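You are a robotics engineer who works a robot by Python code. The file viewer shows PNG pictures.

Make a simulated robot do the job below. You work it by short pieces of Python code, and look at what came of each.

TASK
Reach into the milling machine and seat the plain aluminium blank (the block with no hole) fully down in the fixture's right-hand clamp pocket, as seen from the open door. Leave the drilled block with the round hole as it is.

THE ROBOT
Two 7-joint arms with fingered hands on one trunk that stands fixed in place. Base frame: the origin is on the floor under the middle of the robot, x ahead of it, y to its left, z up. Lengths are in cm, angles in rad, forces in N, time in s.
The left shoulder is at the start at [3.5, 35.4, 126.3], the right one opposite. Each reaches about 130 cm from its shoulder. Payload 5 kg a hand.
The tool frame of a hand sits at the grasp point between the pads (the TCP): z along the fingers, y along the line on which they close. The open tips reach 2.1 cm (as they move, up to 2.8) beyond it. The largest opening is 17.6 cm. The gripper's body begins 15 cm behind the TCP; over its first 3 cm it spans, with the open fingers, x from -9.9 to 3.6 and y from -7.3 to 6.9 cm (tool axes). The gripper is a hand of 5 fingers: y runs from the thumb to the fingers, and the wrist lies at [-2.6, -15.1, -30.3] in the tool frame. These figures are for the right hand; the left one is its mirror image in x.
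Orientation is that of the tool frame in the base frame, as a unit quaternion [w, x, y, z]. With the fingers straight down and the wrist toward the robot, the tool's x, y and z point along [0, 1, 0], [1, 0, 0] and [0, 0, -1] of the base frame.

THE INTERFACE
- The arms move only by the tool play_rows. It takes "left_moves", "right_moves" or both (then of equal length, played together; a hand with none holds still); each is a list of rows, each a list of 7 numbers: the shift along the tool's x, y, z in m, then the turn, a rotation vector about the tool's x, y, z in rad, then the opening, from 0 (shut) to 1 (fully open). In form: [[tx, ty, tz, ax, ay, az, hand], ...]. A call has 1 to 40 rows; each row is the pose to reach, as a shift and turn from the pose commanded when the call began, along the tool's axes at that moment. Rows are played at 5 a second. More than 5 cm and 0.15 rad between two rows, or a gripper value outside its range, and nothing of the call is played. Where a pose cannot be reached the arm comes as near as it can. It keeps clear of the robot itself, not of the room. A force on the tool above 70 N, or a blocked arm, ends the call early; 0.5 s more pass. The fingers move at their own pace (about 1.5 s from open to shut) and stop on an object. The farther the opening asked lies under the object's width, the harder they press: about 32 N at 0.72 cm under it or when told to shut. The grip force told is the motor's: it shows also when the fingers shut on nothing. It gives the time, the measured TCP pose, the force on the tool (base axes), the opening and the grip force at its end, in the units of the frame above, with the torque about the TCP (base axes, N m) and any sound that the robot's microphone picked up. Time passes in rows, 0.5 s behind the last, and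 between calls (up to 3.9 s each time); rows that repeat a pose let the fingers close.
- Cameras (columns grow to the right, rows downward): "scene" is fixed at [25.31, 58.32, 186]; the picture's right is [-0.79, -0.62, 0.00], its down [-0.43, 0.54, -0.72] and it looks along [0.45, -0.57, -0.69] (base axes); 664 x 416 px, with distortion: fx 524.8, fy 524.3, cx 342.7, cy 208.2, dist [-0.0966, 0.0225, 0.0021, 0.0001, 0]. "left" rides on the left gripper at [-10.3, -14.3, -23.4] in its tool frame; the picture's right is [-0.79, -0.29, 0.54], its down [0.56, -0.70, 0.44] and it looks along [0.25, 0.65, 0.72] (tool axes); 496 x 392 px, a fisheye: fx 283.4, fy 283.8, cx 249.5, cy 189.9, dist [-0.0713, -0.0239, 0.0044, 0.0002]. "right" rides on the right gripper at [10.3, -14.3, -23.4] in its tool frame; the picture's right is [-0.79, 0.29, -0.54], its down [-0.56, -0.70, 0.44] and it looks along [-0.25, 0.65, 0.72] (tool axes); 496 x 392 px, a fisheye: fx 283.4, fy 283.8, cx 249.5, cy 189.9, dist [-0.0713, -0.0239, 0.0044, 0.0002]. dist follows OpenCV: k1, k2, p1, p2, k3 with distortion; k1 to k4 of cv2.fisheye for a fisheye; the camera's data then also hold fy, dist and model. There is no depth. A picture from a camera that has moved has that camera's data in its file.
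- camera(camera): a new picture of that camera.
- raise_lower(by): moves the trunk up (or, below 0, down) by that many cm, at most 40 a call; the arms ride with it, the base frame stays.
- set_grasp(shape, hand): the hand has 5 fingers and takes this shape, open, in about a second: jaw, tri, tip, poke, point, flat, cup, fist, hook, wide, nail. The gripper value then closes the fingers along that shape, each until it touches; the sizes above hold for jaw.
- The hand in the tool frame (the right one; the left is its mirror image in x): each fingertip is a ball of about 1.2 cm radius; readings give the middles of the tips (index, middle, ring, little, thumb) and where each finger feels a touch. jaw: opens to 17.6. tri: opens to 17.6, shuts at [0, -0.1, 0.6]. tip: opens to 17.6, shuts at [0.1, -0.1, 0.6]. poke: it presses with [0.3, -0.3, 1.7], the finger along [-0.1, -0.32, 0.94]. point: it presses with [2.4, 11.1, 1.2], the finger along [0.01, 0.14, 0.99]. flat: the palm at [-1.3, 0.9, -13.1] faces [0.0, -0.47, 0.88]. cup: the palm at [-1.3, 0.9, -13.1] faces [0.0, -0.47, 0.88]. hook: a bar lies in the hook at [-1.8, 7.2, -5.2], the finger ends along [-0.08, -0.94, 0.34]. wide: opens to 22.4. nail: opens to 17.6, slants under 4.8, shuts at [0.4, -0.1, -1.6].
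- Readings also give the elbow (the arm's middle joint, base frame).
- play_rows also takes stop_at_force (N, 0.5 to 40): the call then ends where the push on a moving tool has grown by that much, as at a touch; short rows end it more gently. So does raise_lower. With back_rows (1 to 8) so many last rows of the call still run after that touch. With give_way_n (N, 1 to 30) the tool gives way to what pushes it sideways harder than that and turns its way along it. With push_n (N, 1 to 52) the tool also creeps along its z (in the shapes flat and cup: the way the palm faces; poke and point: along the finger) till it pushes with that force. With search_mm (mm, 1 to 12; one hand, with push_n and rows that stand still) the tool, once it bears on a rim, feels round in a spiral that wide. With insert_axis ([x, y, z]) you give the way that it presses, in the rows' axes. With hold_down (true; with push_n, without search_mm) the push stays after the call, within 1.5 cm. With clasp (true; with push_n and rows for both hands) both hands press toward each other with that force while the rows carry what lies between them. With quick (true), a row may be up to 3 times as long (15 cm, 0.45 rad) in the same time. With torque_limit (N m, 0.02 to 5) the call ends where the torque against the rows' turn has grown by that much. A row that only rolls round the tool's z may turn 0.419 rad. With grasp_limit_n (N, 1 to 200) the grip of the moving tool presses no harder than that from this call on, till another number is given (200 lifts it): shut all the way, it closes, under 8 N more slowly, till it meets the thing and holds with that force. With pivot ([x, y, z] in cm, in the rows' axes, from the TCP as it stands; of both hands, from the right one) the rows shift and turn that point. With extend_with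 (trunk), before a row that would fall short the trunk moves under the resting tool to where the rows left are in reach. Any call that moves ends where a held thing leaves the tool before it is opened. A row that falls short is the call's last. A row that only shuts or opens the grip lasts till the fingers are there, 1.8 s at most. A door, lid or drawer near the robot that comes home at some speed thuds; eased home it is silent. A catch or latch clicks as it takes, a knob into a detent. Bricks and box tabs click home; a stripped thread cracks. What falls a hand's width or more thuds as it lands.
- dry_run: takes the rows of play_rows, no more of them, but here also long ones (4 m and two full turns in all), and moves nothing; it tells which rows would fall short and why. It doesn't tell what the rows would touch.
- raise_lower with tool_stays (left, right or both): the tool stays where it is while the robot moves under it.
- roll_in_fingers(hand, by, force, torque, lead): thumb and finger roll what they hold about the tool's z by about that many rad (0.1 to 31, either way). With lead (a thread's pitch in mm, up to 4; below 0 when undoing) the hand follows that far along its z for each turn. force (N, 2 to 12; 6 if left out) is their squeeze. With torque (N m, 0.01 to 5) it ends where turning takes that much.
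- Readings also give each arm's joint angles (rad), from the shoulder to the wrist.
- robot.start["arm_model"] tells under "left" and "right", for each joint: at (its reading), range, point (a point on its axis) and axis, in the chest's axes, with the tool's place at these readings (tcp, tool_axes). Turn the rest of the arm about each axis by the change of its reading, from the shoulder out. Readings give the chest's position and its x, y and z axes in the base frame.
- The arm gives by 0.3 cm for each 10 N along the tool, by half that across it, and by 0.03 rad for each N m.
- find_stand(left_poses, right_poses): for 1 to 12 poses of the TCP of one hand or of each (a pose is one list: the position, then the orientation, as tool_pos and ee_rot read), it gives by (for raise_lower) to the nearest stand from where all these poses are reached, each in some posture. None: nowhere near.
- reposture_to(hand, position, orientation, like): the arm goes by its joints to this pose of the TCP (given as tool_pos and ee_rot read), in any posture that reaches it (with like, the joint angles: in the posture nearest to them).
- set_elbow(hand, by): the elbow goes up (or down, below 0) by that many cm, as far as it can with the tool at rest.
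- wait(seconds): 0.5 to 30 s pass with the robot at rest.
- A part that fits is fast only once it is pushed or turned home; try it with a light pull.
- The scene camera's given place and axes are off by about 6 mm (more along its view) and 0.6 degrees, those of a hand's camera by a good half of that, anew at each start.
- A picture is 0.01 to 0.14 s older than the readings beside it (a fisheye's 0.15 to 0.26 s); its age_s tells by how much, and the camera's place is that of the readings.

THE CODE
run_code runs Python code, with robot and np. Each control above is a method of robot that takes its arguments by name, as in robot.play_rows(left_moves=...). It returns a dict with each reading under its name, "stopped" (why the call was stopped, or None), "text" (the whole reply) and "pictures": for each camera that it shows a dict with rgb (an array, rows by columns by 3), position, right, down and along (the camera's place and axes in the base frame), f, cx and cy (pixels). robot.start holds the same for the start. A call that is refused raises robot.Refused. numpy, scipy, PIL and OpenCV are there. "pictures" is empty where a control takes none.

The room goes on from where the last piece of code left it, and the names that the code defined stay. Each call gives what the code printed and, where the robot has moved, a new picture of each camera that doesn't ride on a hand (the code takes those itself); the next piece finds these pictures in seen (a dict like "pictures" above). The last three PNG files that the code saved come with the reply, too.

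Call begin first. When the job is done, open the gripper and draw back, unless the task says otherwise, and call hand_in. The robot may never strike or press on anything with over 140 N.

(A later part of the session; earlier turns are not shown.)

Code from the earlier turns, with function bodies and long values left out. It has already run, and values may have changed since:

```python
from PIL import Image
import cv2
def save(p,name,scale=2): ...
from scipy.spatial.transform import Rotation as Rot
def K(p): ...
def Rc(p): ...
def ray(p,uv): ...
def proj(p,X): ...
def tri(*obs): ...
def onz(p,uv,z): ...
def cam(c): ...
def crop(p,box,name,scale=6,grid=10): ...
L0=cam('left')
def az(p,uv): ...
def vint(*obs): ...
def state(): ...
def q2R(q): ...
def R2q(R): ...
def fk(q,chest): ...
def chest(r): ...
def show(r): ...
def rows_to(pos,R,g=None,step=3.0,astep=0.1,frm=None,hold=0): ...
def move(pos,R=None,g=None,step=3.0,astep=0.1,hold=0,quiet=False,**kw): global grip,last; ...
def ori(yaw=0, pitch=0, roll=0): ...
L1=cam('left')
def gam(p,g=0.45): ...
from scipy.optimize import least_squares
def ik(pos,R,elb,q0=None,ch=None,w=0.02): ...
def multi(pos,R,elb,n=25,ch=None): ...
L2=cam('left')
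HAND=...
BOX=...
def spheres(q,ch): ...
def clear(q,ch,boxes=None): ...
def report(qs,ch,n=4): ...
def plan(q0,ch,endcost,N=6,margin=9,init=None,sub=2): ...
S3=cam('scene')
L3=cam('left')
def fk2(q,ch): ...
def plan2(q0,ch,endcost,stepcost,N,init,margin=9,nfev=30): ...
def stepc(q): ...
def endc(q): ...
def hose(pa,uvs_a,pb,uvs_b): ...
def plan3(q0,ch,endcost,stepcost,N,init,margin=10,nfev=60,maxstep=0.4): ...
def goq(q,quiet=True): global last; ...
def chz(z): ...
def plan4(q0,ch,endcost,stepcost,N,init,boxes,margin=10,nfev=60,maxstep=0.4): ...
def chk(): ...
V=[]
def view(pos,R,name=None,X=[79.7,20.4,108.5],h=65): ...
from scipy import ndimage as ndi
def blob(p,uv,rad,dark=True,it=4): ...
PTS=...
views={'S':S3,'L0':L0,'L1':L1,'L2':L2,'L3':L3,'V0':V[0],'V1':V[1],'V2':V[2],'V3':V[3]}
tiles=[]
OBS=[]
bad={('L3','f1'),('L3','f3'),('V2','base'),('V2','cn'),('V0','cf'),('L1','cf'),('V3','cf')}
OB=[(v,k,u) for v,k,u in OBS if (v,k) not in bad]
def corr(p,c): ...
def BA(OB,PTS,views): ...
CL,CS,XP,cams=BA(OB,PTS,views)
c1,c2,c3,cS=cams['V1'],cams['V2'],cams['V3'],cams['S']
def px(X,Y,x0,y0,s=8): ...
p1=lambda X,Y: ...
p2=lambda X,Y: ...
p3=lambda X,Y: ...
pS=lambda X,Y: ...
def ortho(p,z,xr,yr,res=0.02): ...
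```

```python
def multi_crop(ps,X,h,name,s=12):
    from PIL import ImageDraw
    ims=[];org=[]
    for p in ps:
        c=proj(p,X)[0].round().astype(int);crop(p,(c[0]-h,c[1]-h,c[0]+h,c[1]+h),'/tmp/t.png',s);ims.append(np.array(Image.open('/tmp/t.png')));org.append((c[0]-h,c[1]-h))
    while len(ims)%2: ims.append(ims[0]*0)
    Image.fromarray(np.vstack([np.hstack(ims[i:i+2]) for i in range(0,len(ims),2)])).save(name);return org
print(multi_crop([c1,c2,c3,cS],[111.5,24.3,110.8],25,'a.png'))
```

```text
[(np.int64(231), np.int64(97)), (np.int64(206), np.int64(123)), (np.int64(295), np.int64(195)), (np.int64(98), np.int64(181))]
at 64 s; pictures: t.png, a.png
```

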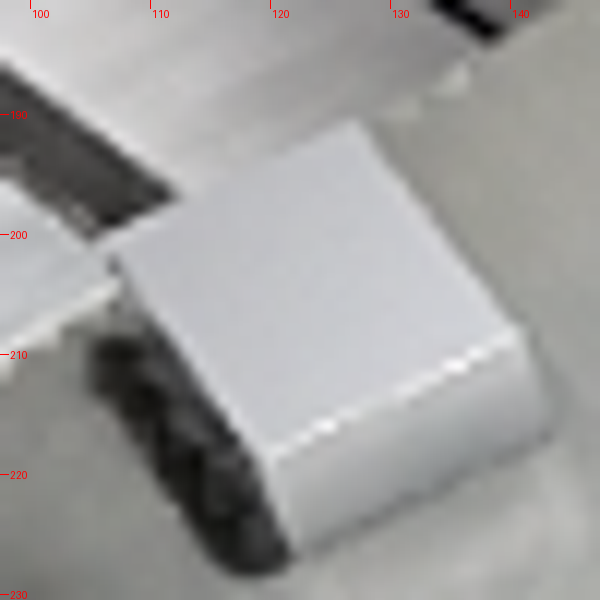

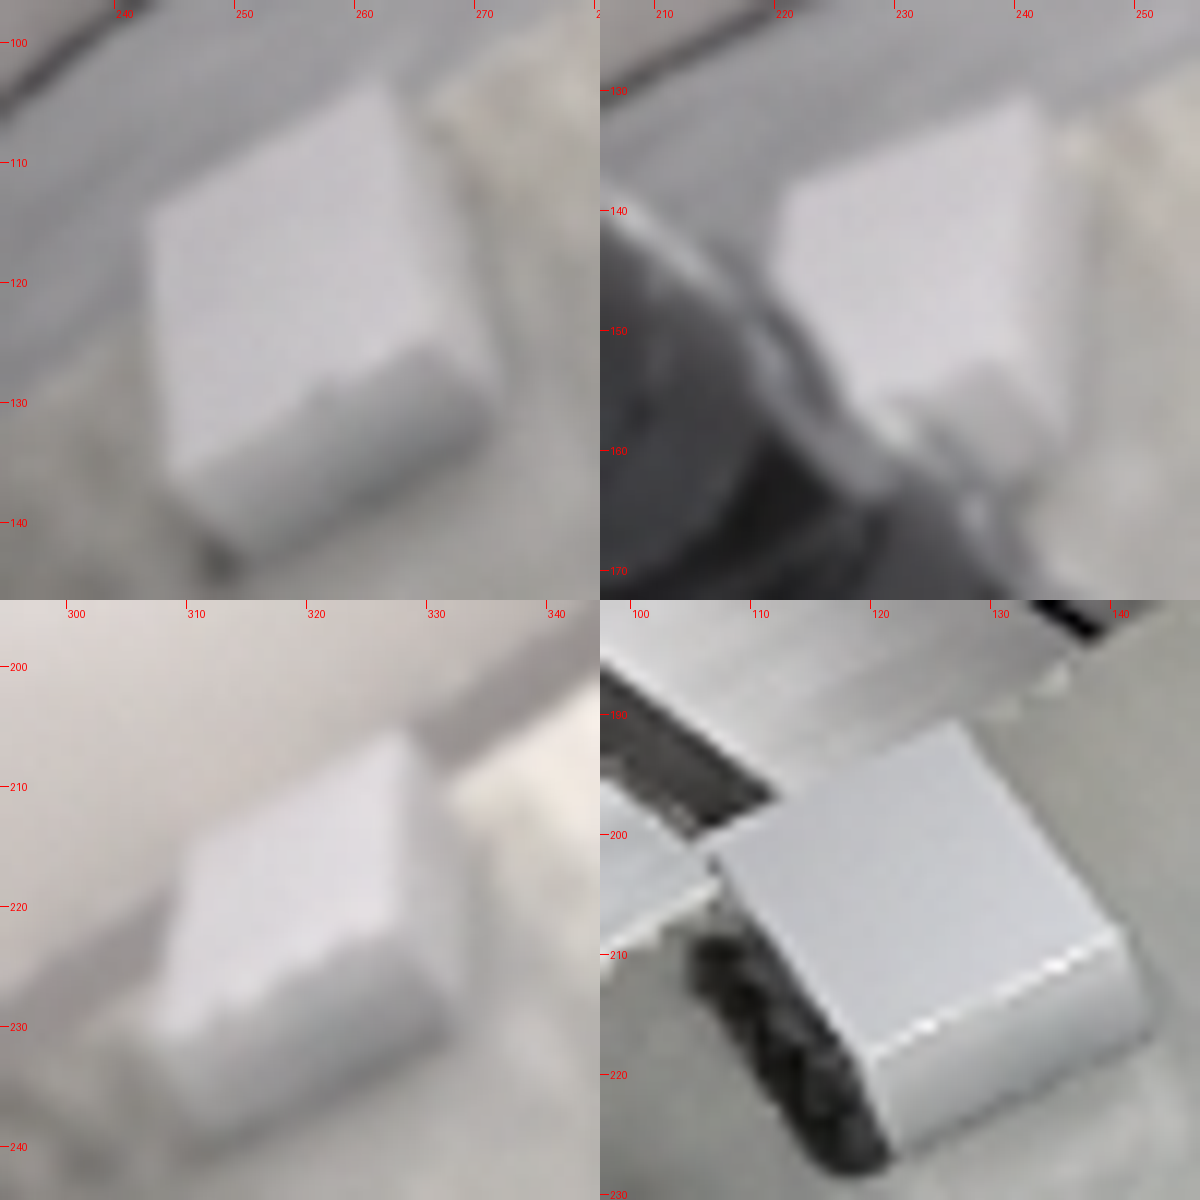

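```python
def boxc(b):
    x,y,z,yaw,l,w,h=b;R=Rot.from_euler('z',yaw).as_matrix()
    return {a+s+t:np.array([x,y,z])+R@[(l/2 if a=='f' else -l/2),(w/2 if s=='l' else -w/2),(0 if t=='t' else -h)] for a in 'fn' for s in 'lr' for t in 'tb'}
ob=[(c1,'flt',px(148,212,231,97,12)),(c1,'frt',px(388,75,231,97,12)),(c1,'nrt',px(432,338,231,97,12)),(c1,'nlt',px(168,485,231,97,12)),(c1,'nrb',px(505,415,231,97,12)),(c1,'nlb',px(245,565,231,97,12)),
(c2,'flt',px(185,185,206,123,12)),(c2,'frt',px(438,90,206,123,12)),(c2,'nrt',px(402,355,206,123,12)),
(c3,'flt',px(192,240,295,195,12)),(c3,'frt',px(405,125,295,195,12)),(c3,'nrt',px(392,330,295,195,12)),(c3,'nlt',px(150,450,295,195,12)),(c3,'nrb',px(468,428,295,195,12)),
(cS,'flt',px(102,245,98,181,12)),(cS,'frt',px(357,115,98,181,12)),(cS,'nrt',px(522,328,98,181,12)),(cS,'nlt',px(268,462,98,181,12)),(cS,'nrb',px(556,432,98,181,12)),(cS,'nlb',px(298,562,98,181,12))]
s=least_squares(lambda b:np.concatenate([proj(p,boxc(b)[k])[0]-uv for p,k,uv in ob]),[111,24,111,-.2,7.6,5,2.5])
print(s.x,np.degrees(s.x[3]),np.abs(s.fun).max(),s.fun.std());BL=s.x
print('knob',tri((cS,(75,124)),(cams['L1'],(232,131)),(cams['L0'],(196,20)),(c1,(112,58.5))))
print('tab',tri((cS,(104,135)),(c1,(151,56)),(c3,(226.5,137))))
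print('bar end',tri((cS,(138,89)),(c3,(258,86))), 'post end', tri((cams['L1'],(276,101)),(c3,(264,89))))
print('nozzles',tri((cS,(19,129)),(c1,(109,72)),(cams['L0'],(176,32))),tri((cS,(9,144)),(c1,(110,88)),(cams['L0'],(175,44))))
crop(gam(c1,0.6),(0,0,200,170),'a.png',6)
crop(gam(c3,0.6),(130,0,300,170),'b.png',6)
```

```text
[111.19  24.29 111.71  -0.22   7.59   4.98   2.29] -12.419669358339917 1.3040902711818774 0.5422694482534841
knob (array([100.41,  31.15, 140.4 ]), [0.14, 0.21, 0.16, 0.24])
tab (array([100.08,  27.43, 136.49]), [0.21, 0.2, 0.01])
bar end (array([101.64,  18.28, 140.2 ]), [0.07, 0.07]) post end (array([102.27,  17.66, 139.29]), [0.09, 0.09])
nozzles (array([109.94,  36.82, 138.99]), [0.27, 0.23, 0.19]) (array([110.84,  39.23, 136.58]), [0.06, 0.17, 0.21])
at 64 s; pictures: a.png, b.png
```

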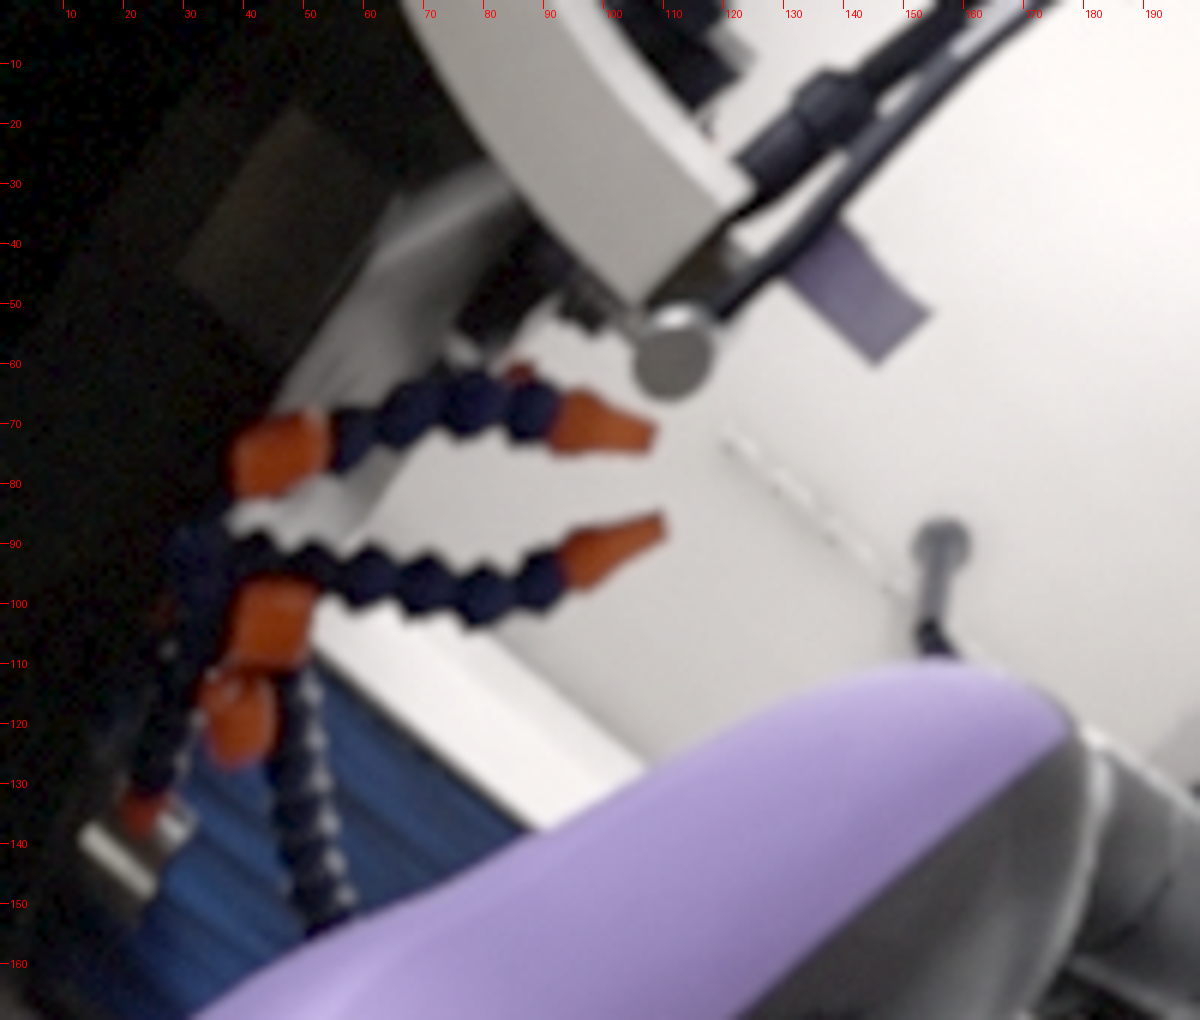

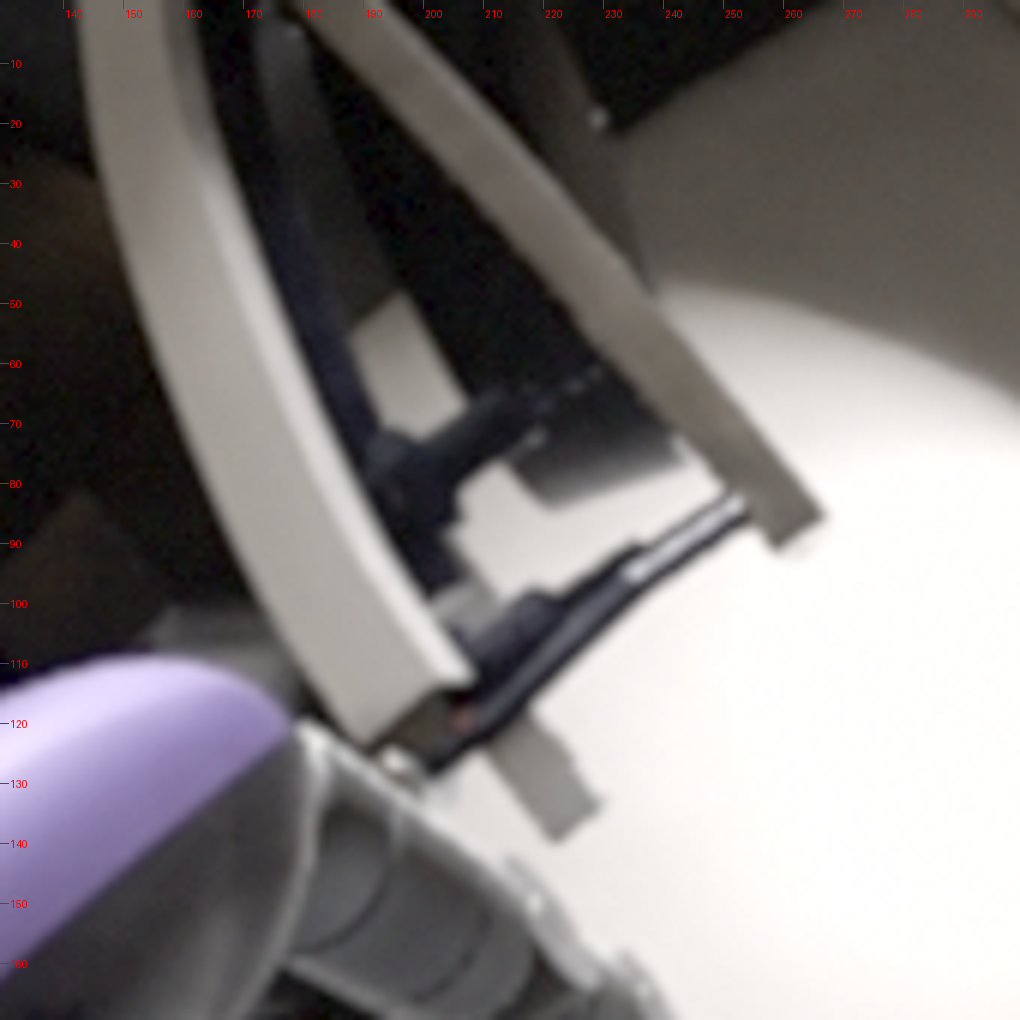

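```python
for uv in [(143,0),(150,50),(165,90),(190,124)]:
    o,d=ray(c3,uv);print('rim',o+d*(31.5-o[1])/d[1])
move([72,27,130],ori(0,25));chk()
ims=[]
for sh in ['hook','cup','poke','tri']:
    last=robot.set_grasp(shape=sh,hand='left');print(sh,last['left_fingertips'],last['left_finger_gap'],last['left_tool_pos'])
    a=cam('left')['rgb'];b=cam('scene')['rgb'][24:416,100:400];ims.append(np.hstack([a,b]))
Image.fromarray(np.vstack([np.hstack(ims[:2]),np.hstack(ims[2:])])).save('a.png')
```

```text
rim [162.62  31.5  216.92]
rim [112.25  31.5  164.52]
rim [102.25  31.5  150.58]
rim [101.79  31.5  142.39]
t 65.7 stop None pos [71.89, 27.1, 129.96] rot [0.157, 0.691, 0.689, 0.154] F [0.8, 0.4, -0.6] T [0.03, -0.02, 0.02] gap 17.56 grip 0.2
   elbow [28.56, 51.25, 113.42] q [0.518, 0.354, -0.349, 2.405, 0.087, -1.733, 0.503] chest [2.2, -0.13, 152.85] right [39.64, -26.24, 151.56]
   > left joints allow a turn about the tool's z of: [4.363, -1.222]
   clear {'rjamb': (9.2, 21), 'fix': (11.7, 11), 'hose': (10.1, 15), 'head': (8.9, 9)} wrist [ 45.69  29.62 150.76]
hook [[-1.37, 5.98, -2.84], [1.71, 6.91, -1.7], [5.02, 5.92, -2.44], [8.2, 4.21, -4.84], [-8.56, 8.53, -7.35]] 4.01 [71.94, 27.11, 129.96]
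cup [[-3.25, 16.87, -4.36], [1.55, 18.91, -3.67], [6.54, 17.08, -4.24], [11.03, 12.82, -6.1], [-9.46, 7.14, -6.39]] 5.51 [72.0, 26.91, 130.01]
poke [[-0.36, 0.89, 0.81], [1.55, -0.57, -7.9], [4.42, -1.22, -8.82], [6.76, -1.54, -9.98], [-1.88, -0.08, -6.83]] 0.0 [71.82, 27.06, 130.01]
tri [[-1.4, 9.5, 0.81], [1.58, 8.57, 0.64], [4.42, -1.24, -9.7], [6.44, -1.39, -10.81], [-0.16, -9.59, 0.53]] 16.12 [72.13, 27.09, 129.98]
at 71 s; pictures: scene, a.png
```

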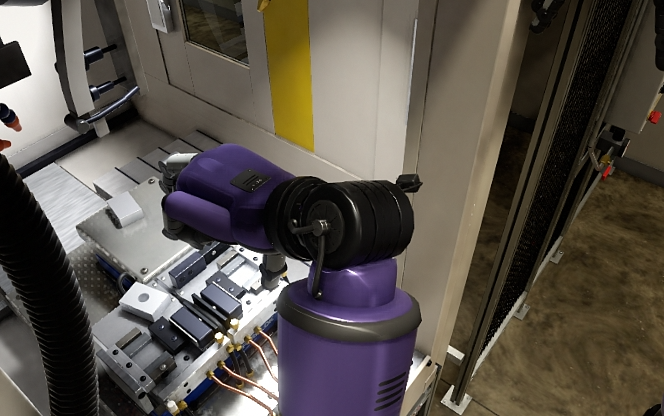

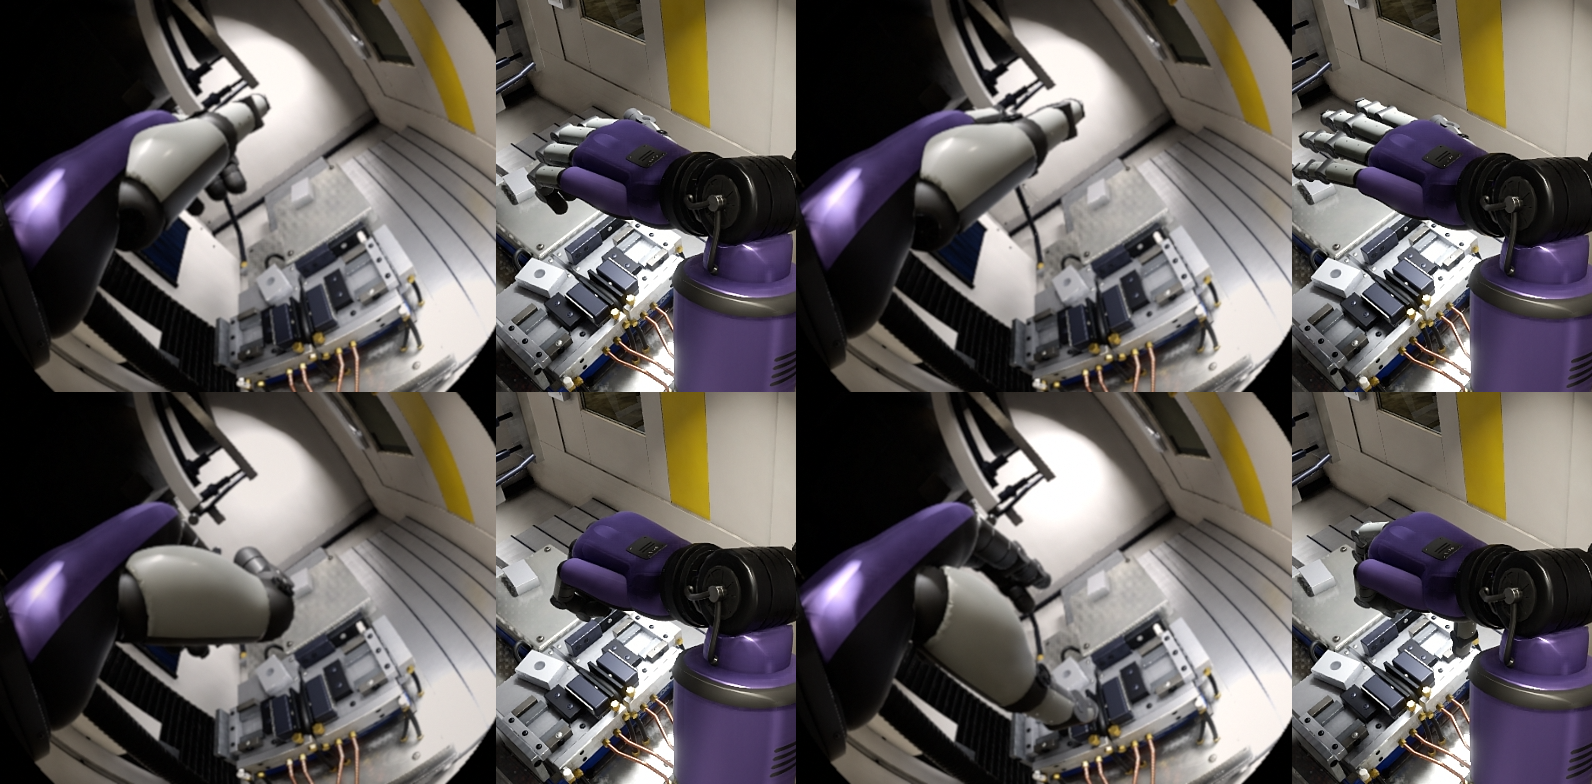

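```python
last=robot.set_grasp(shape='hook',hand='left');TIPS=np.array(last['left_fingertips']);print(TIPS)
BOX['atc']=([98,16,138.5],[150,34,220]);BOX['tab']=([99,26,136],[102,29,145]);BOX['head']=([97,35,135],[130,70,220])
BOX['fix']=([69,10,0],[92,52,112.3]);BOX['plate']=([92,12,0],[118,34,109.3])
HAND_JAW=HAND.copy()
BODY=[[-1,4.5,-13,3],[7,3.5,-14,3],[3,4.5,-13,3],[3,-3,-18,4.5],[2.6,-8,-21,4.5],[2.6,-11.5,-25.5,5.5],[-10.3,-14.3,-23.4,3]]
HAND=np.array([[*t,1.3] for t in TIPS]+[[1.7,11,-7,2],[8,8,-9,2],[-5,0,-13,3]]+BODY)
CR=(TIPS[0]+TIPS[2])/2
def cr_pose(P,yaw,pitch=25,roll=3):
    R=ori(yaw,pitch,roll);return np.array(P,float)-R@CR,R
def test(pos,R):
    ch=chest(last);q,pts,e=ik(np.array(pos,float),R,np.array([35,42,90.]));c=clear(q,ch)
    print(np.array(pos),'e',round(e,2),q,'elb',pts[3],{k:(round(float(v.min()),1),int(v.argmin())) for k,v in c.items() if v.min()<8})
pos,R=cr_pose([0,0,0],0);print(pos+TIPS@R.T)
for P,yaw in [([100,23,116],0),([117.3,23,114.8],-12.4),([117.3,23,111.1],-12.4),([104,23,111.1],0)]:
    test(*cr_pose(P,yaw))
```

```text
[[-1.44  5.87 -2.82]
 [ 1.82  7.03 -1.68]
 [ 5.02  6.25 -2.39]
 [ 8.31  4.36 -4.92]
 [-8.64  8.46 -7.34]]
[[ -0.19  -3.24  -0.04]
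 [  1.27   0.08  -0.43]
 [  0.19   3.24   0.04]
 [ -2.66   6.39   1.69]
 [  0.41 -10.66   4.81]]
[ 95.65  21.35 111.  ] e 0.0 [ 0.51  0.08 -0.34  1.7  -0.18 -1.14  0.38] elb [ 31.37  38.03 110.58] {'fix': (6.3, 10), 'body': (6.7, 0), 'plate': (5.0, 8)}
[112.69  22.32 109.8 ] e 0.02 [ 0.81  0.03 -0.2   1.11  0.17 -0.8  -0.05] elb [ 42.61  36.1  120.24] {'fix': (6.9, 4), 'atc': (4.8, 6), 'head': (3.8, 6), 'body': (6.1, 0), 'tab': (4.5, 6), 'plate': (3.8, 8)}
[112.69  22.32 106.1 ] e 0.02 [ 0.79  0.03 -0.21  1.06  0.17 -0.73 -0.05] elb [ 41.99  36.1  119.54] {'fix': (5.0, 4), 'atc': (7.2, 6), 'head': (5.5, 6), 'body': (6.1, 0), 'tab': (6.3, 6), 'plate': (0.2, 8)}
[ 99.65  21.35 106.1 ] e 0.01 [ 0.54  0.07 -0.35  1.53 -0.19 -1.    0.41] elb [ 32.5   37.54 111.29] {'fix': (2.8, 14), 'body': (6.4, 0), 'plate': (0.1, 8)}
at 74 s; pictures: scene
```

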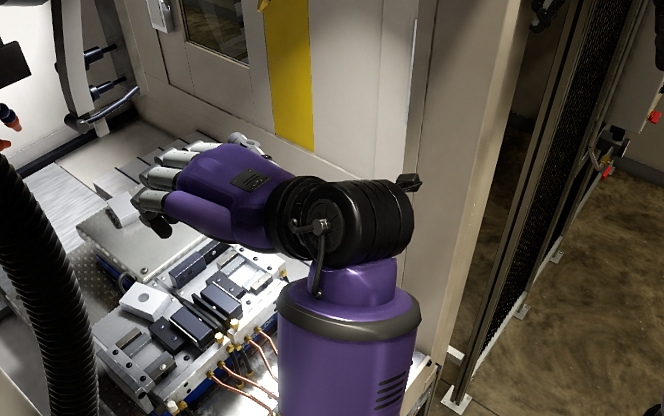

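```python
def tipsw(r=None):
    r=r or last;return np.array(r['left_tool_pos'])+np.array(r['left_fingertips'])@q2R(r['left_ee_rot']).T
move(*cr_pose([92,23,122],0));chk()
move(*cr_pose([101,23,113.5],0),hold=2);chk();print(tipsw())
V.append(cam('left'));save(V[-1],'a.png',2)
move(*cr_pose([101,23,109.8],0),step=0.2,stop_at_force=3);print(tipsw())
```

```text
t 76.5 stop None pos [87.56, 21.28, 117.03] rot [0.128, 0.686, 0.696, 0.166] F [0.6, -0.4, 0.3] T [0.02, 0.04, 0.02] gap 3.99 grip 0.0
   elbow [30.1, 46.19, 112.92] q [0.548, 0.257, -0.504, 1.943, -0.096, -1.381, 0.546] chest [2.25, -0.02, 152.99] right [39.55, -26.24, 151.54]
   > left joints allow a turn about the tool's z of: [4.014, -1.396]
   clear {'rjamb': (6.5, 21), 'rwall': (8.2, 21), 'fix': (8.1, 8), 'atc': (8.9, 12), 'head': (8.3, 13), 'body': (10.9, 0), 'tab': (7.5, 12), 'plate': (11.0, 8)} wrist [ 61.7   22.29 138.61]
t 78.4 stop None pos [96.86, 21.34, 108.5] rot [0.142, 0.684, 0.694, 0.176] F [0.0, 1.0, 0.4] T [-0.02, 0.0, -0.02] gap 3.99 grip 0.0
   elbow [31.12, 44.38, 113.41] q [0.572, 0.222, -0.518, 1.637, -0.143, -1.086, 0.595] chest [2.35, -0.05, 152.72] right [39.58, -26.23, 151.54]
   > left_mean force: [1.11, 0.26, -0.31]
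   > left joints allow a turn about the tool's z of: [2.793, -1.222]
   clear {'fix': (4.4, 14), 'head': (11.7, 16), 'body': (10.0, 0), 'tab': (11.2, 16), 'plate': (2.3, 8)} wrist [ 70.39  22.38 128.98]
[[100.85  19.85 113.58]
 [101.88  23.04 113.07]
 [100.32  26.13 113.57]
 [ 97.82  29.22 115.32]
 [101.46  12.37 118.42]]
t 82.2 stop stopped in row 16 (left hand): the force on the tool changed by as much as was asked; the commanded pose now lies on the row's line, as far along as the tool got pos [96.62, 21.34, 105.93] rot [0.137, 0.687, 0.693, 0.173] F [0.1, 0.8, 0.2] T [-0.01, -0.02, 0.03] gap 3.99 grip 0.0
   elbow [30.49, 44.42, 112.57] q [0.555, 0.222, -0.52, 1.611, -0.15, -1.054, 0.597] chest [2.28, -0.11, 152.85] right [39.55, -26.38, 151.5]
   > left_touch: [-, [1.04, 5.69, -0.65], -, -, -]
   > left joints allow a turn about the tool's z of: [2.618, -1.222]
   > stopped in row 16 (left hand): the force on the tool changed by as much as was asked; the commanded pose now lies on the row's line, as far along as the tool got
[[100.66  19.82 110.96]
 [101.7   23.   110.45]
 [100.16  26.09 110.98]
 [ 97.7   29.18 112.77]
 [101.3   12.31 115.76]]
at 82 s; pictures: scene, a.png
```

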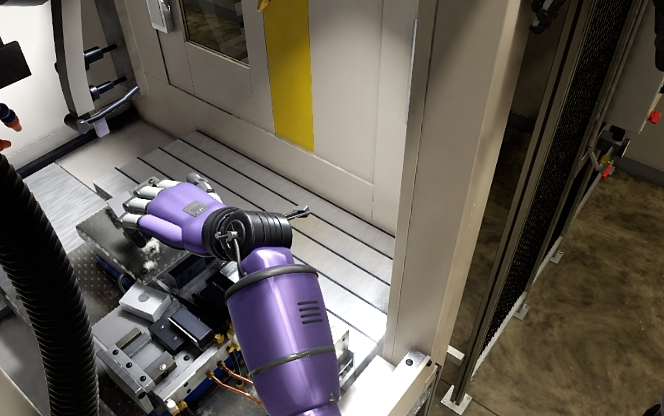

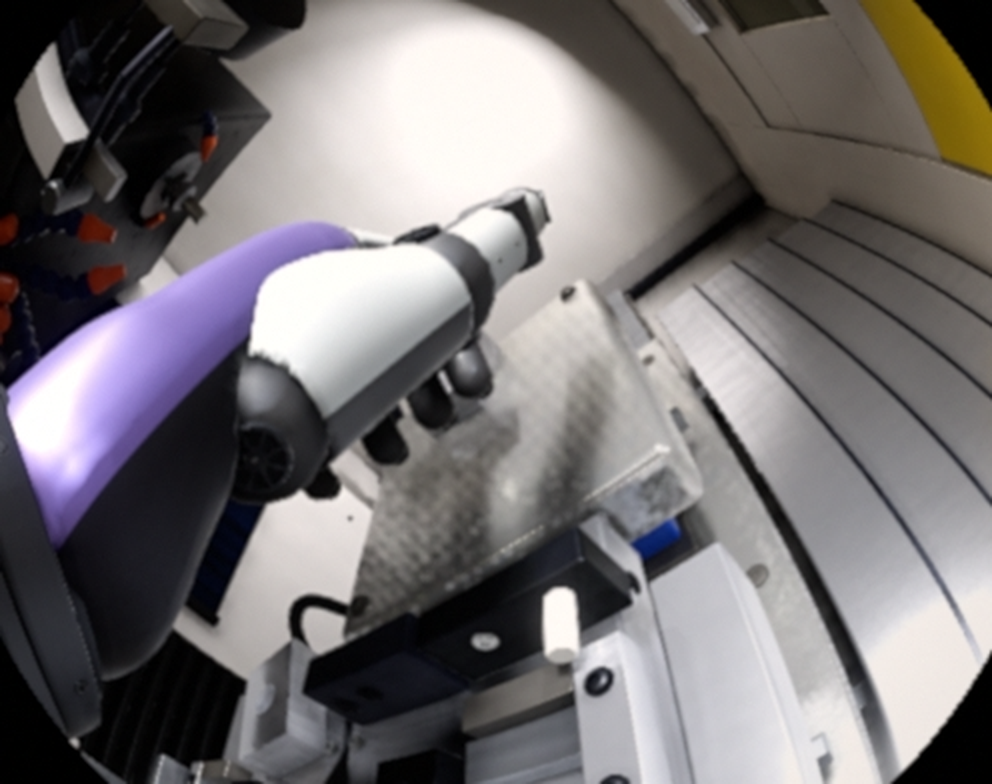

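```python
print(np.array(last['left_tool_pos'])+q2R(last['left_ee_rot'])@[1.04,5.69,-0.65])
TIPS=np.array(last['left_fingertips']);CR=(TIPS[0]+TIPS[2])/2
move(*cr_pose([101,23,114.8],0),step=1.5,quiet=True)
move(*cr_pose([109,23.5,114.8],-8),step=1.5,stop_at_force=8);chk()
if not last['stopped']:
    move(*cr_pose([117.2,23,114.8],-12.4),step=1.5,stop_at_force=8,hold=1);chk();print(tipsw())
V.append(cam('left'));save(V[-1],'a.png',2)
```

```text
[101.47  22.33 109.  ]
t 86.9 stop None pos [104.88, 22.4, 109.8] rot [0.148, 0.731, 0.646, 0.163] F [1.0, 0.0, 0.3] T [-0.05, -0.05, 0.01] gap 3.99 grip 0.0
   elbow [36.71, 46.07, 118.31] q [0.724, 0.243, -0.511, 1.403, 0.101, -0.918, 0.407] chest [2.32, -0.12, 152.85] right [39.59, -26.38, 151.48]
   > left joints allow a turn about the tool's z of: [1.571, -1.92]
   clear {'fix': (8.2, 5), 'hose': (6.5, 4), 'atc': (9.4, 18), 'head': (9.3, 18), 'body': (10.5, 0), 'tab': (7.3, 18), 'plate': (3.7, 8)} wrist [ 79.16  26.99 130.74]
t 90.9 stop None pos [113.16, 22.24, 109.86] rot [0.153, 0.757, 0.616, 0.156] F [-0.5, 0.3, 0.7] T [-0.04, -0.02, 0.0] gap 3.99 grip 0.1
   elbow [42.39, 43.64, 124.37] q [0.897, 0.206, -0.552, 1.073, 0.286, -0.735, 0.243] chest [2.32, 0.04, 152.8] right [39.53, -26.37, 151.5]
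   > left joints allow a turn about the tool's z of: [0.873, -1.396]
   clear {'fix': (8.2, 4), 'hose': (4.1, 4), 'atc': (4.2, 6), 'head': (3.1, 6), 'body': (10.2, 0), 'tab': (3.7, 6), 'plate': (3.9, 8)} wrist [ 87.9   29.04 130.84]
[[116.81  19.89 114.87]
 [118.36  22.86 114.29]
 [117.65  26.13 114.89]
 [115.82  29.8  116.56]
 [115.86  12.42 119.67]]
at 91 s; pictures: scene, a.png
```

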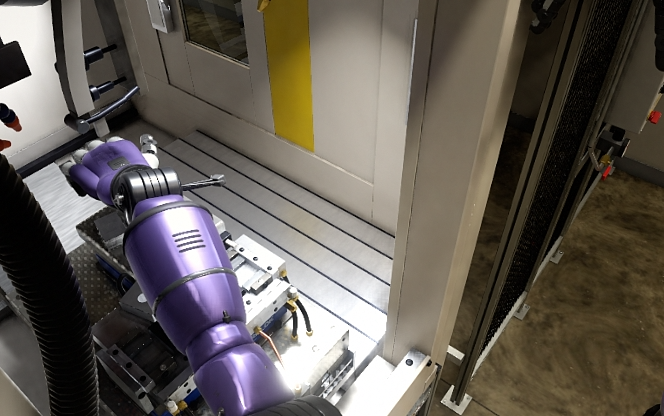

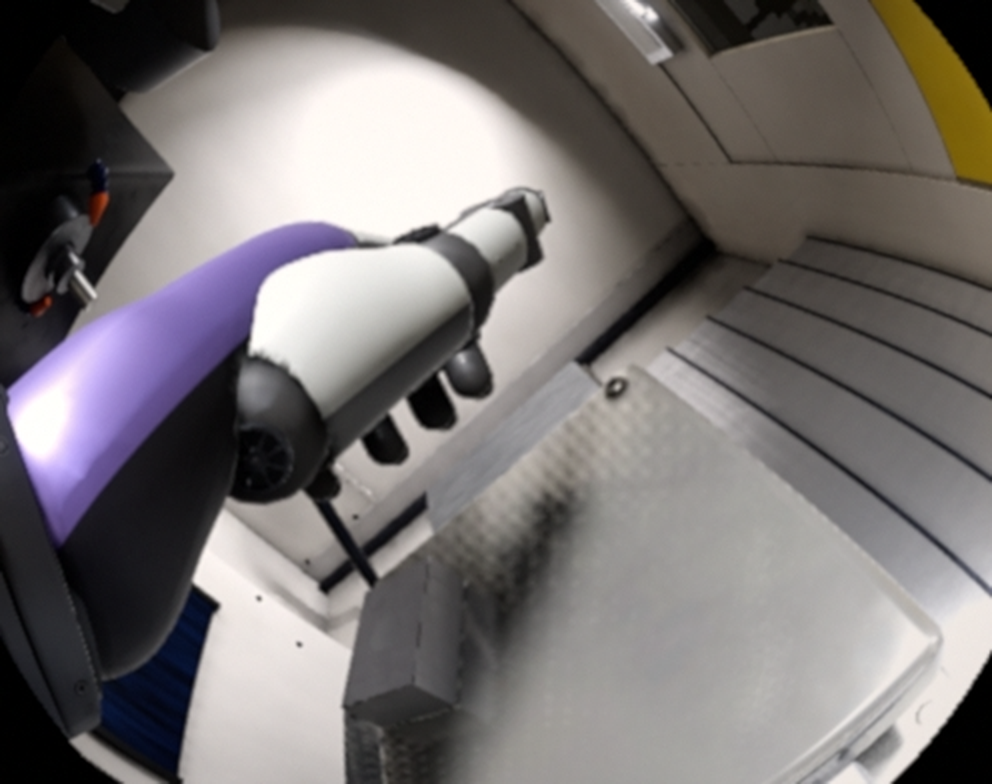

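```python
EDG=[('flt','frt'),('frt','nrt'),('nrt','nlt'),('nlt','flt'),('flb','frb'),('frb','nrb'),('nrb','nlb'),('nlb','flb'),('flt','flb'),('frt','frb'),('nrt','nrb'),('nlt','nlb')]
def overlay(p,segs,box,name,s=8,g=0.7):
    from PIL import ImageDraw
    crop(gam(p,g),box,name,s);im=Image.open(name);d=ImageDraw.Draw(im)
    for a,b,col in segs:
        uv=proj(p,np.linspace(a,b,14));P=(uv-np.array(box[:2])+.5)*s
        for x,y in P: d.ellipse([x-1,y-1,x+1,y+1],fill=col)
    im.save(name)
def bsegs(b,col=(255,0,0)):
    c=boxc(b);return [(c[a],c[k],col) for a,k in EDG]
c5=corr(V[-1],CL)
overlay(c5,bsegs(BL),(150,255,270,385),'a.png')
```

```text
at 91 s; pictures: a.png
```

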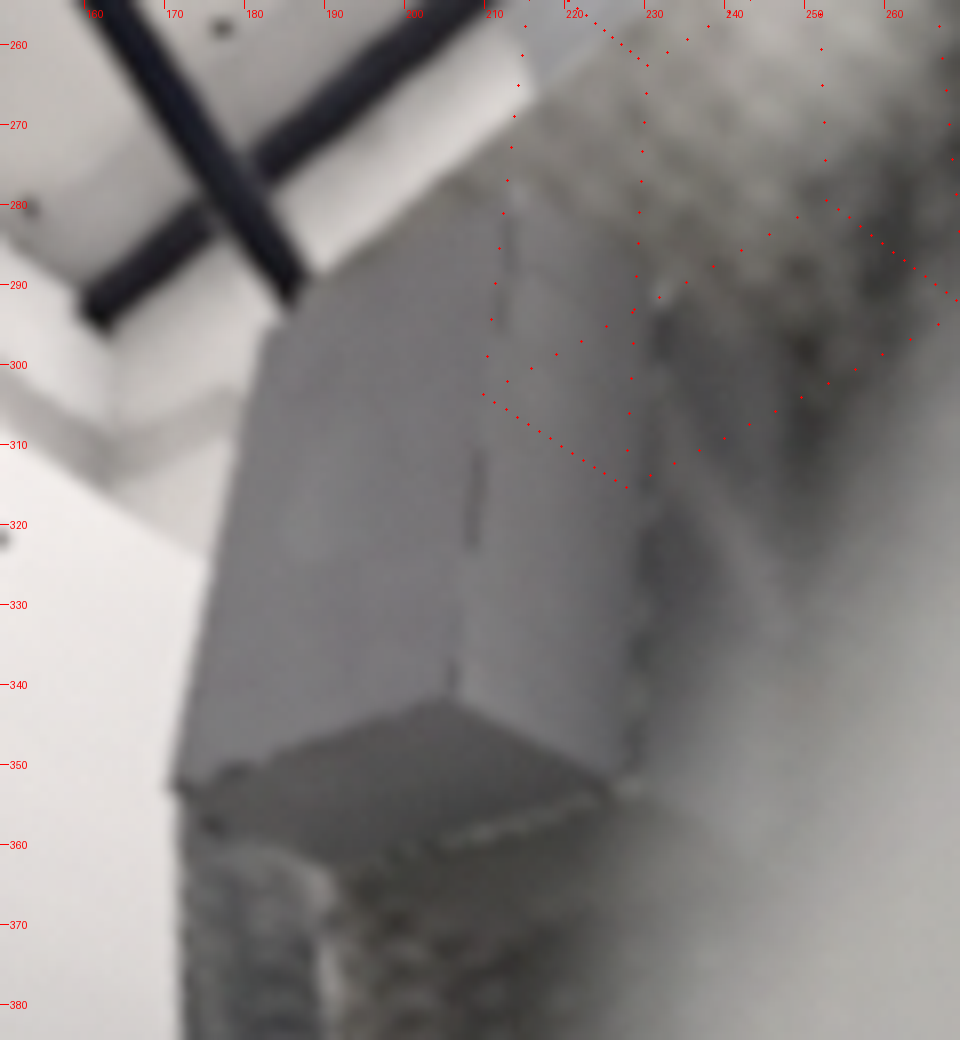

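```python
print(proj(c5,XP['cf']),c5['position'],V[-1]['position'],len(V))
for uv in [(183,295),(213,277),(206,341),(171,353)]: print(onz(c5,uv,111.6))
for uv in [(228,352),(191,363),(231,290)]: print(onz(c5,uv,109.1))
c4=corr(V[-2],CL)
overlay(c4,bsegs(BL),(170,130,300,260),'a.png')
crop(seen['scene'],(60,150,220,320),'b.png',6)
```

```text
[[309.14 195.04]] [ 89.06  16.09 124.47] [ 88.77  15.94 124.59] 6
[112.67  31.42 111.6 ]
[111.63  26.86 111.6 ]
[104.1   28.55 111.6 ]
[105.27  33.26 111.6 ]
[104.09  28.5  109.1 ]
[105.33  33.34 109.1 ]
[111.54  26.79 109.1 ]
at 91 s; pictures: a.png, b.png
```

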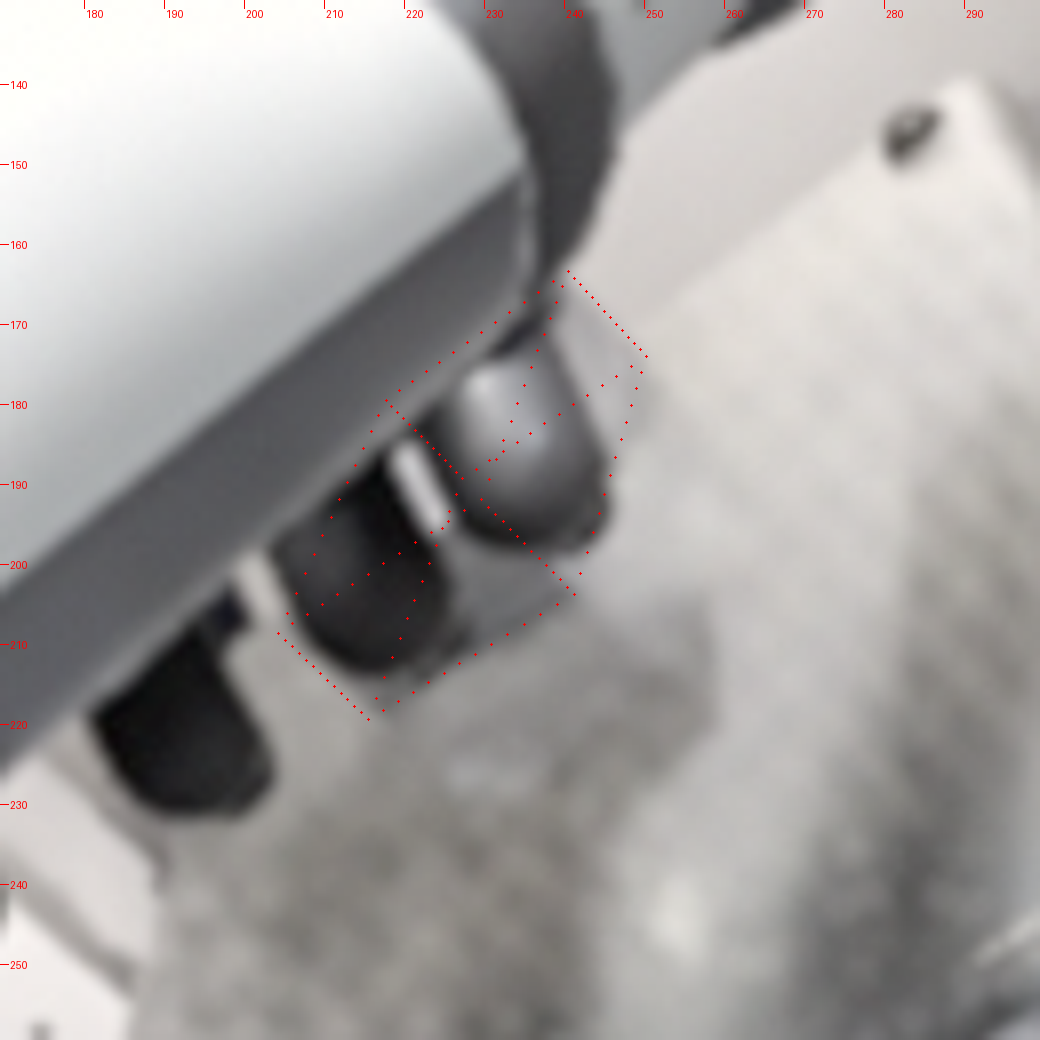

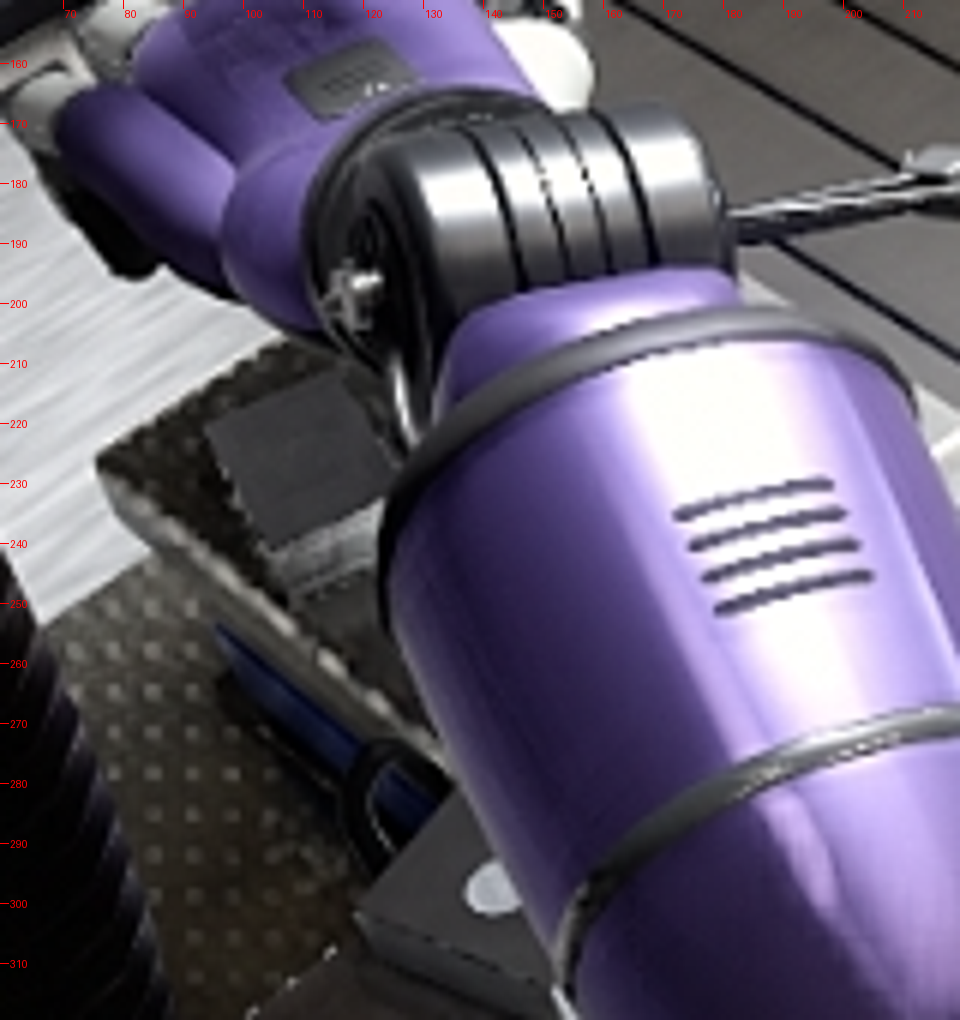

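```python
last=robot.wait(seconds=2);show(last)
V.append(cam('left'));c6=corr(V[-1],CL);S4=corr(cam('scene'),CS)
print('diff',np.abs(V[-1]['rgb'][260:380,160:240].astype(float)-V[-2]['rgb'][260:380,160:240]).mean())
ob=[(c5,'flt',px(265,328,150,255)),(c5,'frt',px(510,180,150,255)),(c5,'nrt',px(452,697,150,255)),(c5,'nlt',px(168,788,150,255)),(c5,'nrb',px(635,785,150,255)),(c5,'nlb',px(335,875,150,255)),
(S4,'flt',px(205,425,60,150,6)),(S4,'frt',px(337,368,60,150,6)),(S4,'nlt',px(270,555,60,150,6))]
s=least_squares(lambda b:np.concatenate([proj(p,boxc(b)[k])[0]-uv for p,k,uv in ob]),[108,30,111.6,-.2,7.6,5,2.5])
print(s.x,np.degrees(s.x[3]),np.abs(s.fun).max(),s.fun.std());BL=s.x
overlay(c6,bsegs(BL),(150,255,270,385),'a.png')
Image.fromarray(ortho(gam(cS,1),109.1,(90,120),(10,38),0.04)).save('b.png')
```

```text
t 92.9 stop None pos [113.19, 22.23, 109.83] rot [0.153, 0.757, 0.616, 0.156] F [-0.4, 0.0, 0.4] T [-0.01, -0.02, 0.01] gap 3.99 grip 0.0
   elbow [42.39, 43.64, 124.37] q [0.897, 0.206, -0.552, 1.073, 0.286, -0.733, 0.243] chest [2.35, 0.04, 152.8] right [39.56, -26.38, 151.49]
   > left_mean force: [0.11, -0.02, 0.18]
diff 4.1980208333333335
[107.92  29.75 111.86  -0.25   7.38   4.85   2.53] -14.167067030969132 1.7725600828810286 0.7072972718825881
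at 93 s; pictures: scene, a.png, b.png
```

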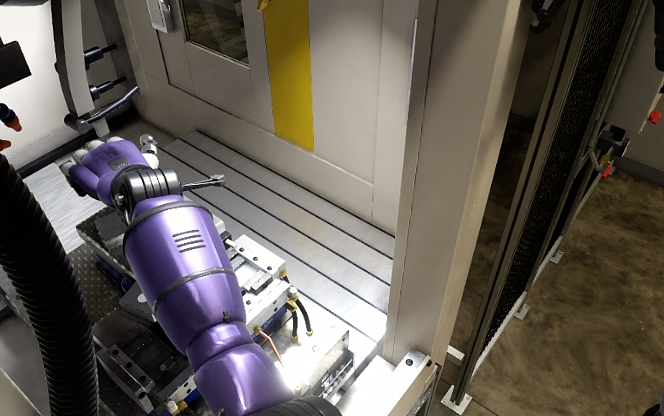

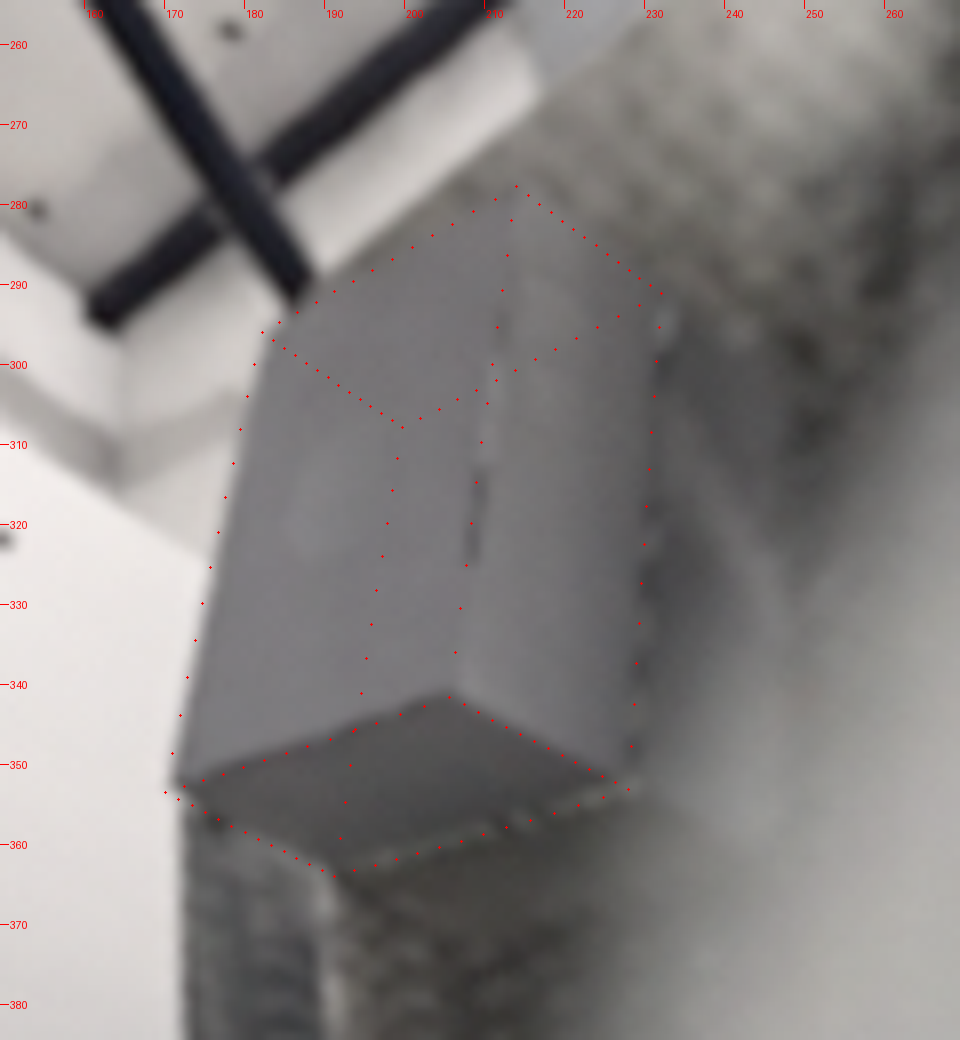

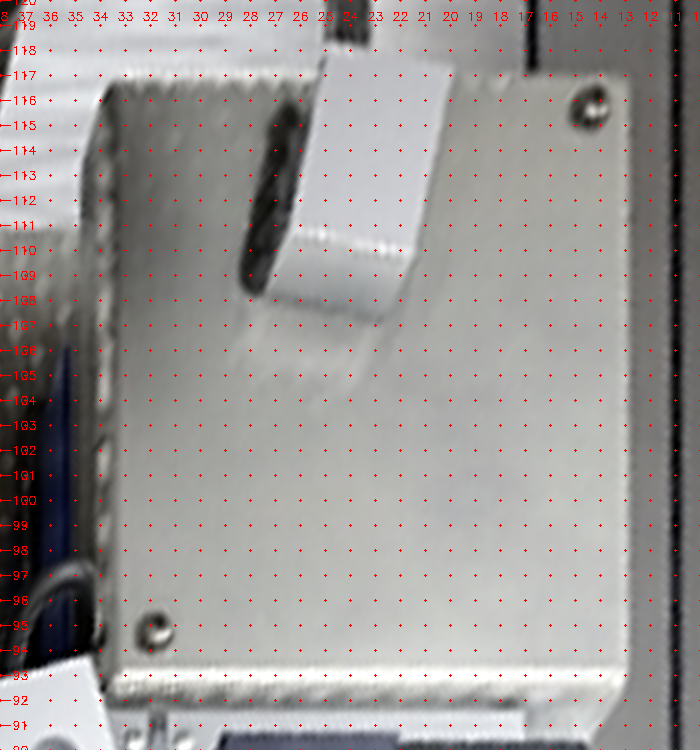

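```python
last=robot.set_elbow(hand='left',by=-4);show(last);chk()
test(*cr_pose([114.6,28.7,114.6],-4));test(*cr_pose([114.6,28.7,111.1],-4));test(*cr_pose([104.5,28,111.1],12))
move(*cr_pose([114.6,28.7,114.6],-4),step=1.0,stop_at_force=8,hold=1);chk();print(tipsw())
V.append(cam('left'));c=corr(V[-1],CL);overlay(c,bsegs(BL),(150,150,330,340),'a.png',5)
```

```text
t 94.4 stop None pos [113.2, 22.2, 109.81] rot [0.153, 0.757, 0.616, 0.154] F [1.0, 0.0, -0.5] T [-0.01, -0.01, 0.04] gap 3.99 grip 0.2
   elbow [41.12, 36.05, 121.77] q [0.829, 0.028, -0.201, 1.066, 0.176, -0.78, -0.056] chest [2.36, 0.05, 152.92] right [39.56, -26.35, 151.5]
   clear {'fix': (7.1, 4), 'hose': (7.9, 4), 'atc': (4.0, 6), 'head': (2.9, 6), 'body': (6.4, 0), 'tab': (3.6, 6), 'plate': (3.9, 8)} wrist [ 88.08  29.13 130.87]
[110.68  27.34 109.58] e 0.01 [ 0.74  0.05 -0.18  1.23 -0.   -0.86  0.13] elb [ 40.45  37.04 117.81] {'fix': (6.7, 4), 'hose': (7.5, 4), 'atc': (7.3, 6), 'head': (5.7, 6), 'body': (6.5, 0), 'tab': (6.8, 18), 'plate': (3.6, 8)}
[110.68  27.34 106.08] e 0.01 [ 0.72  0.05 -0.19  1.18 -0.01 -0.8   0.14] elb [ 39.73  37.09 117.09] {'fix': (5.1, 4), 'hose': (7.5, 4), 'head': (7.1, 6), 'body': (6.4, 0), 'plate': (0.1, 8)}
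[101.1   25.61 106.08] e 0.01 [ 0.58  0.05 -0.36  1.47 -0.39 -1.09  0.62] elb [ 34.11  36.78 112.33] {'fix': (4.3, 14), 'body': (6.1, 0), 'plate': (0.1, 8)}
t 97.4 stop None pos [110.62, 27.51, 109.45] rot [0.14, 0.711, 0.668, 0.168] F [0.1, 0.4, 0.2] T [0.01, 0.05, 0.01] gap 3.99 grip 0.0
   elbow [38.98, 40.9, 119.69] q [0.771, 0.136, -0.328, 1.208, 0.049, -0.848, 0.251] chest [2.37, 0.03, 152.91] right [39.74, -26.38, 151.41]
   > left joints allow a turn about the tool's z of: [1.222, -1.396]
   clear {'fix': (6.9, 4), 'hose': (5.3, 4), 'atc': (7.0, 6), 'head': (5.3, 6), 'body': (8.5, 0), 'tab': (6.8, 20), 'plate': (3.3, 8)} wrist [ 84.74  30.37 130.53]
[[114.57  25.69 114.45]
 [115.68  28.85 113.89]
 [114.51  31.98 114.5 ]
 [112.17  35.34 116.18]
 [114.7   18.13 119.22]]
at 97 s; pictures: scene, a.png
```

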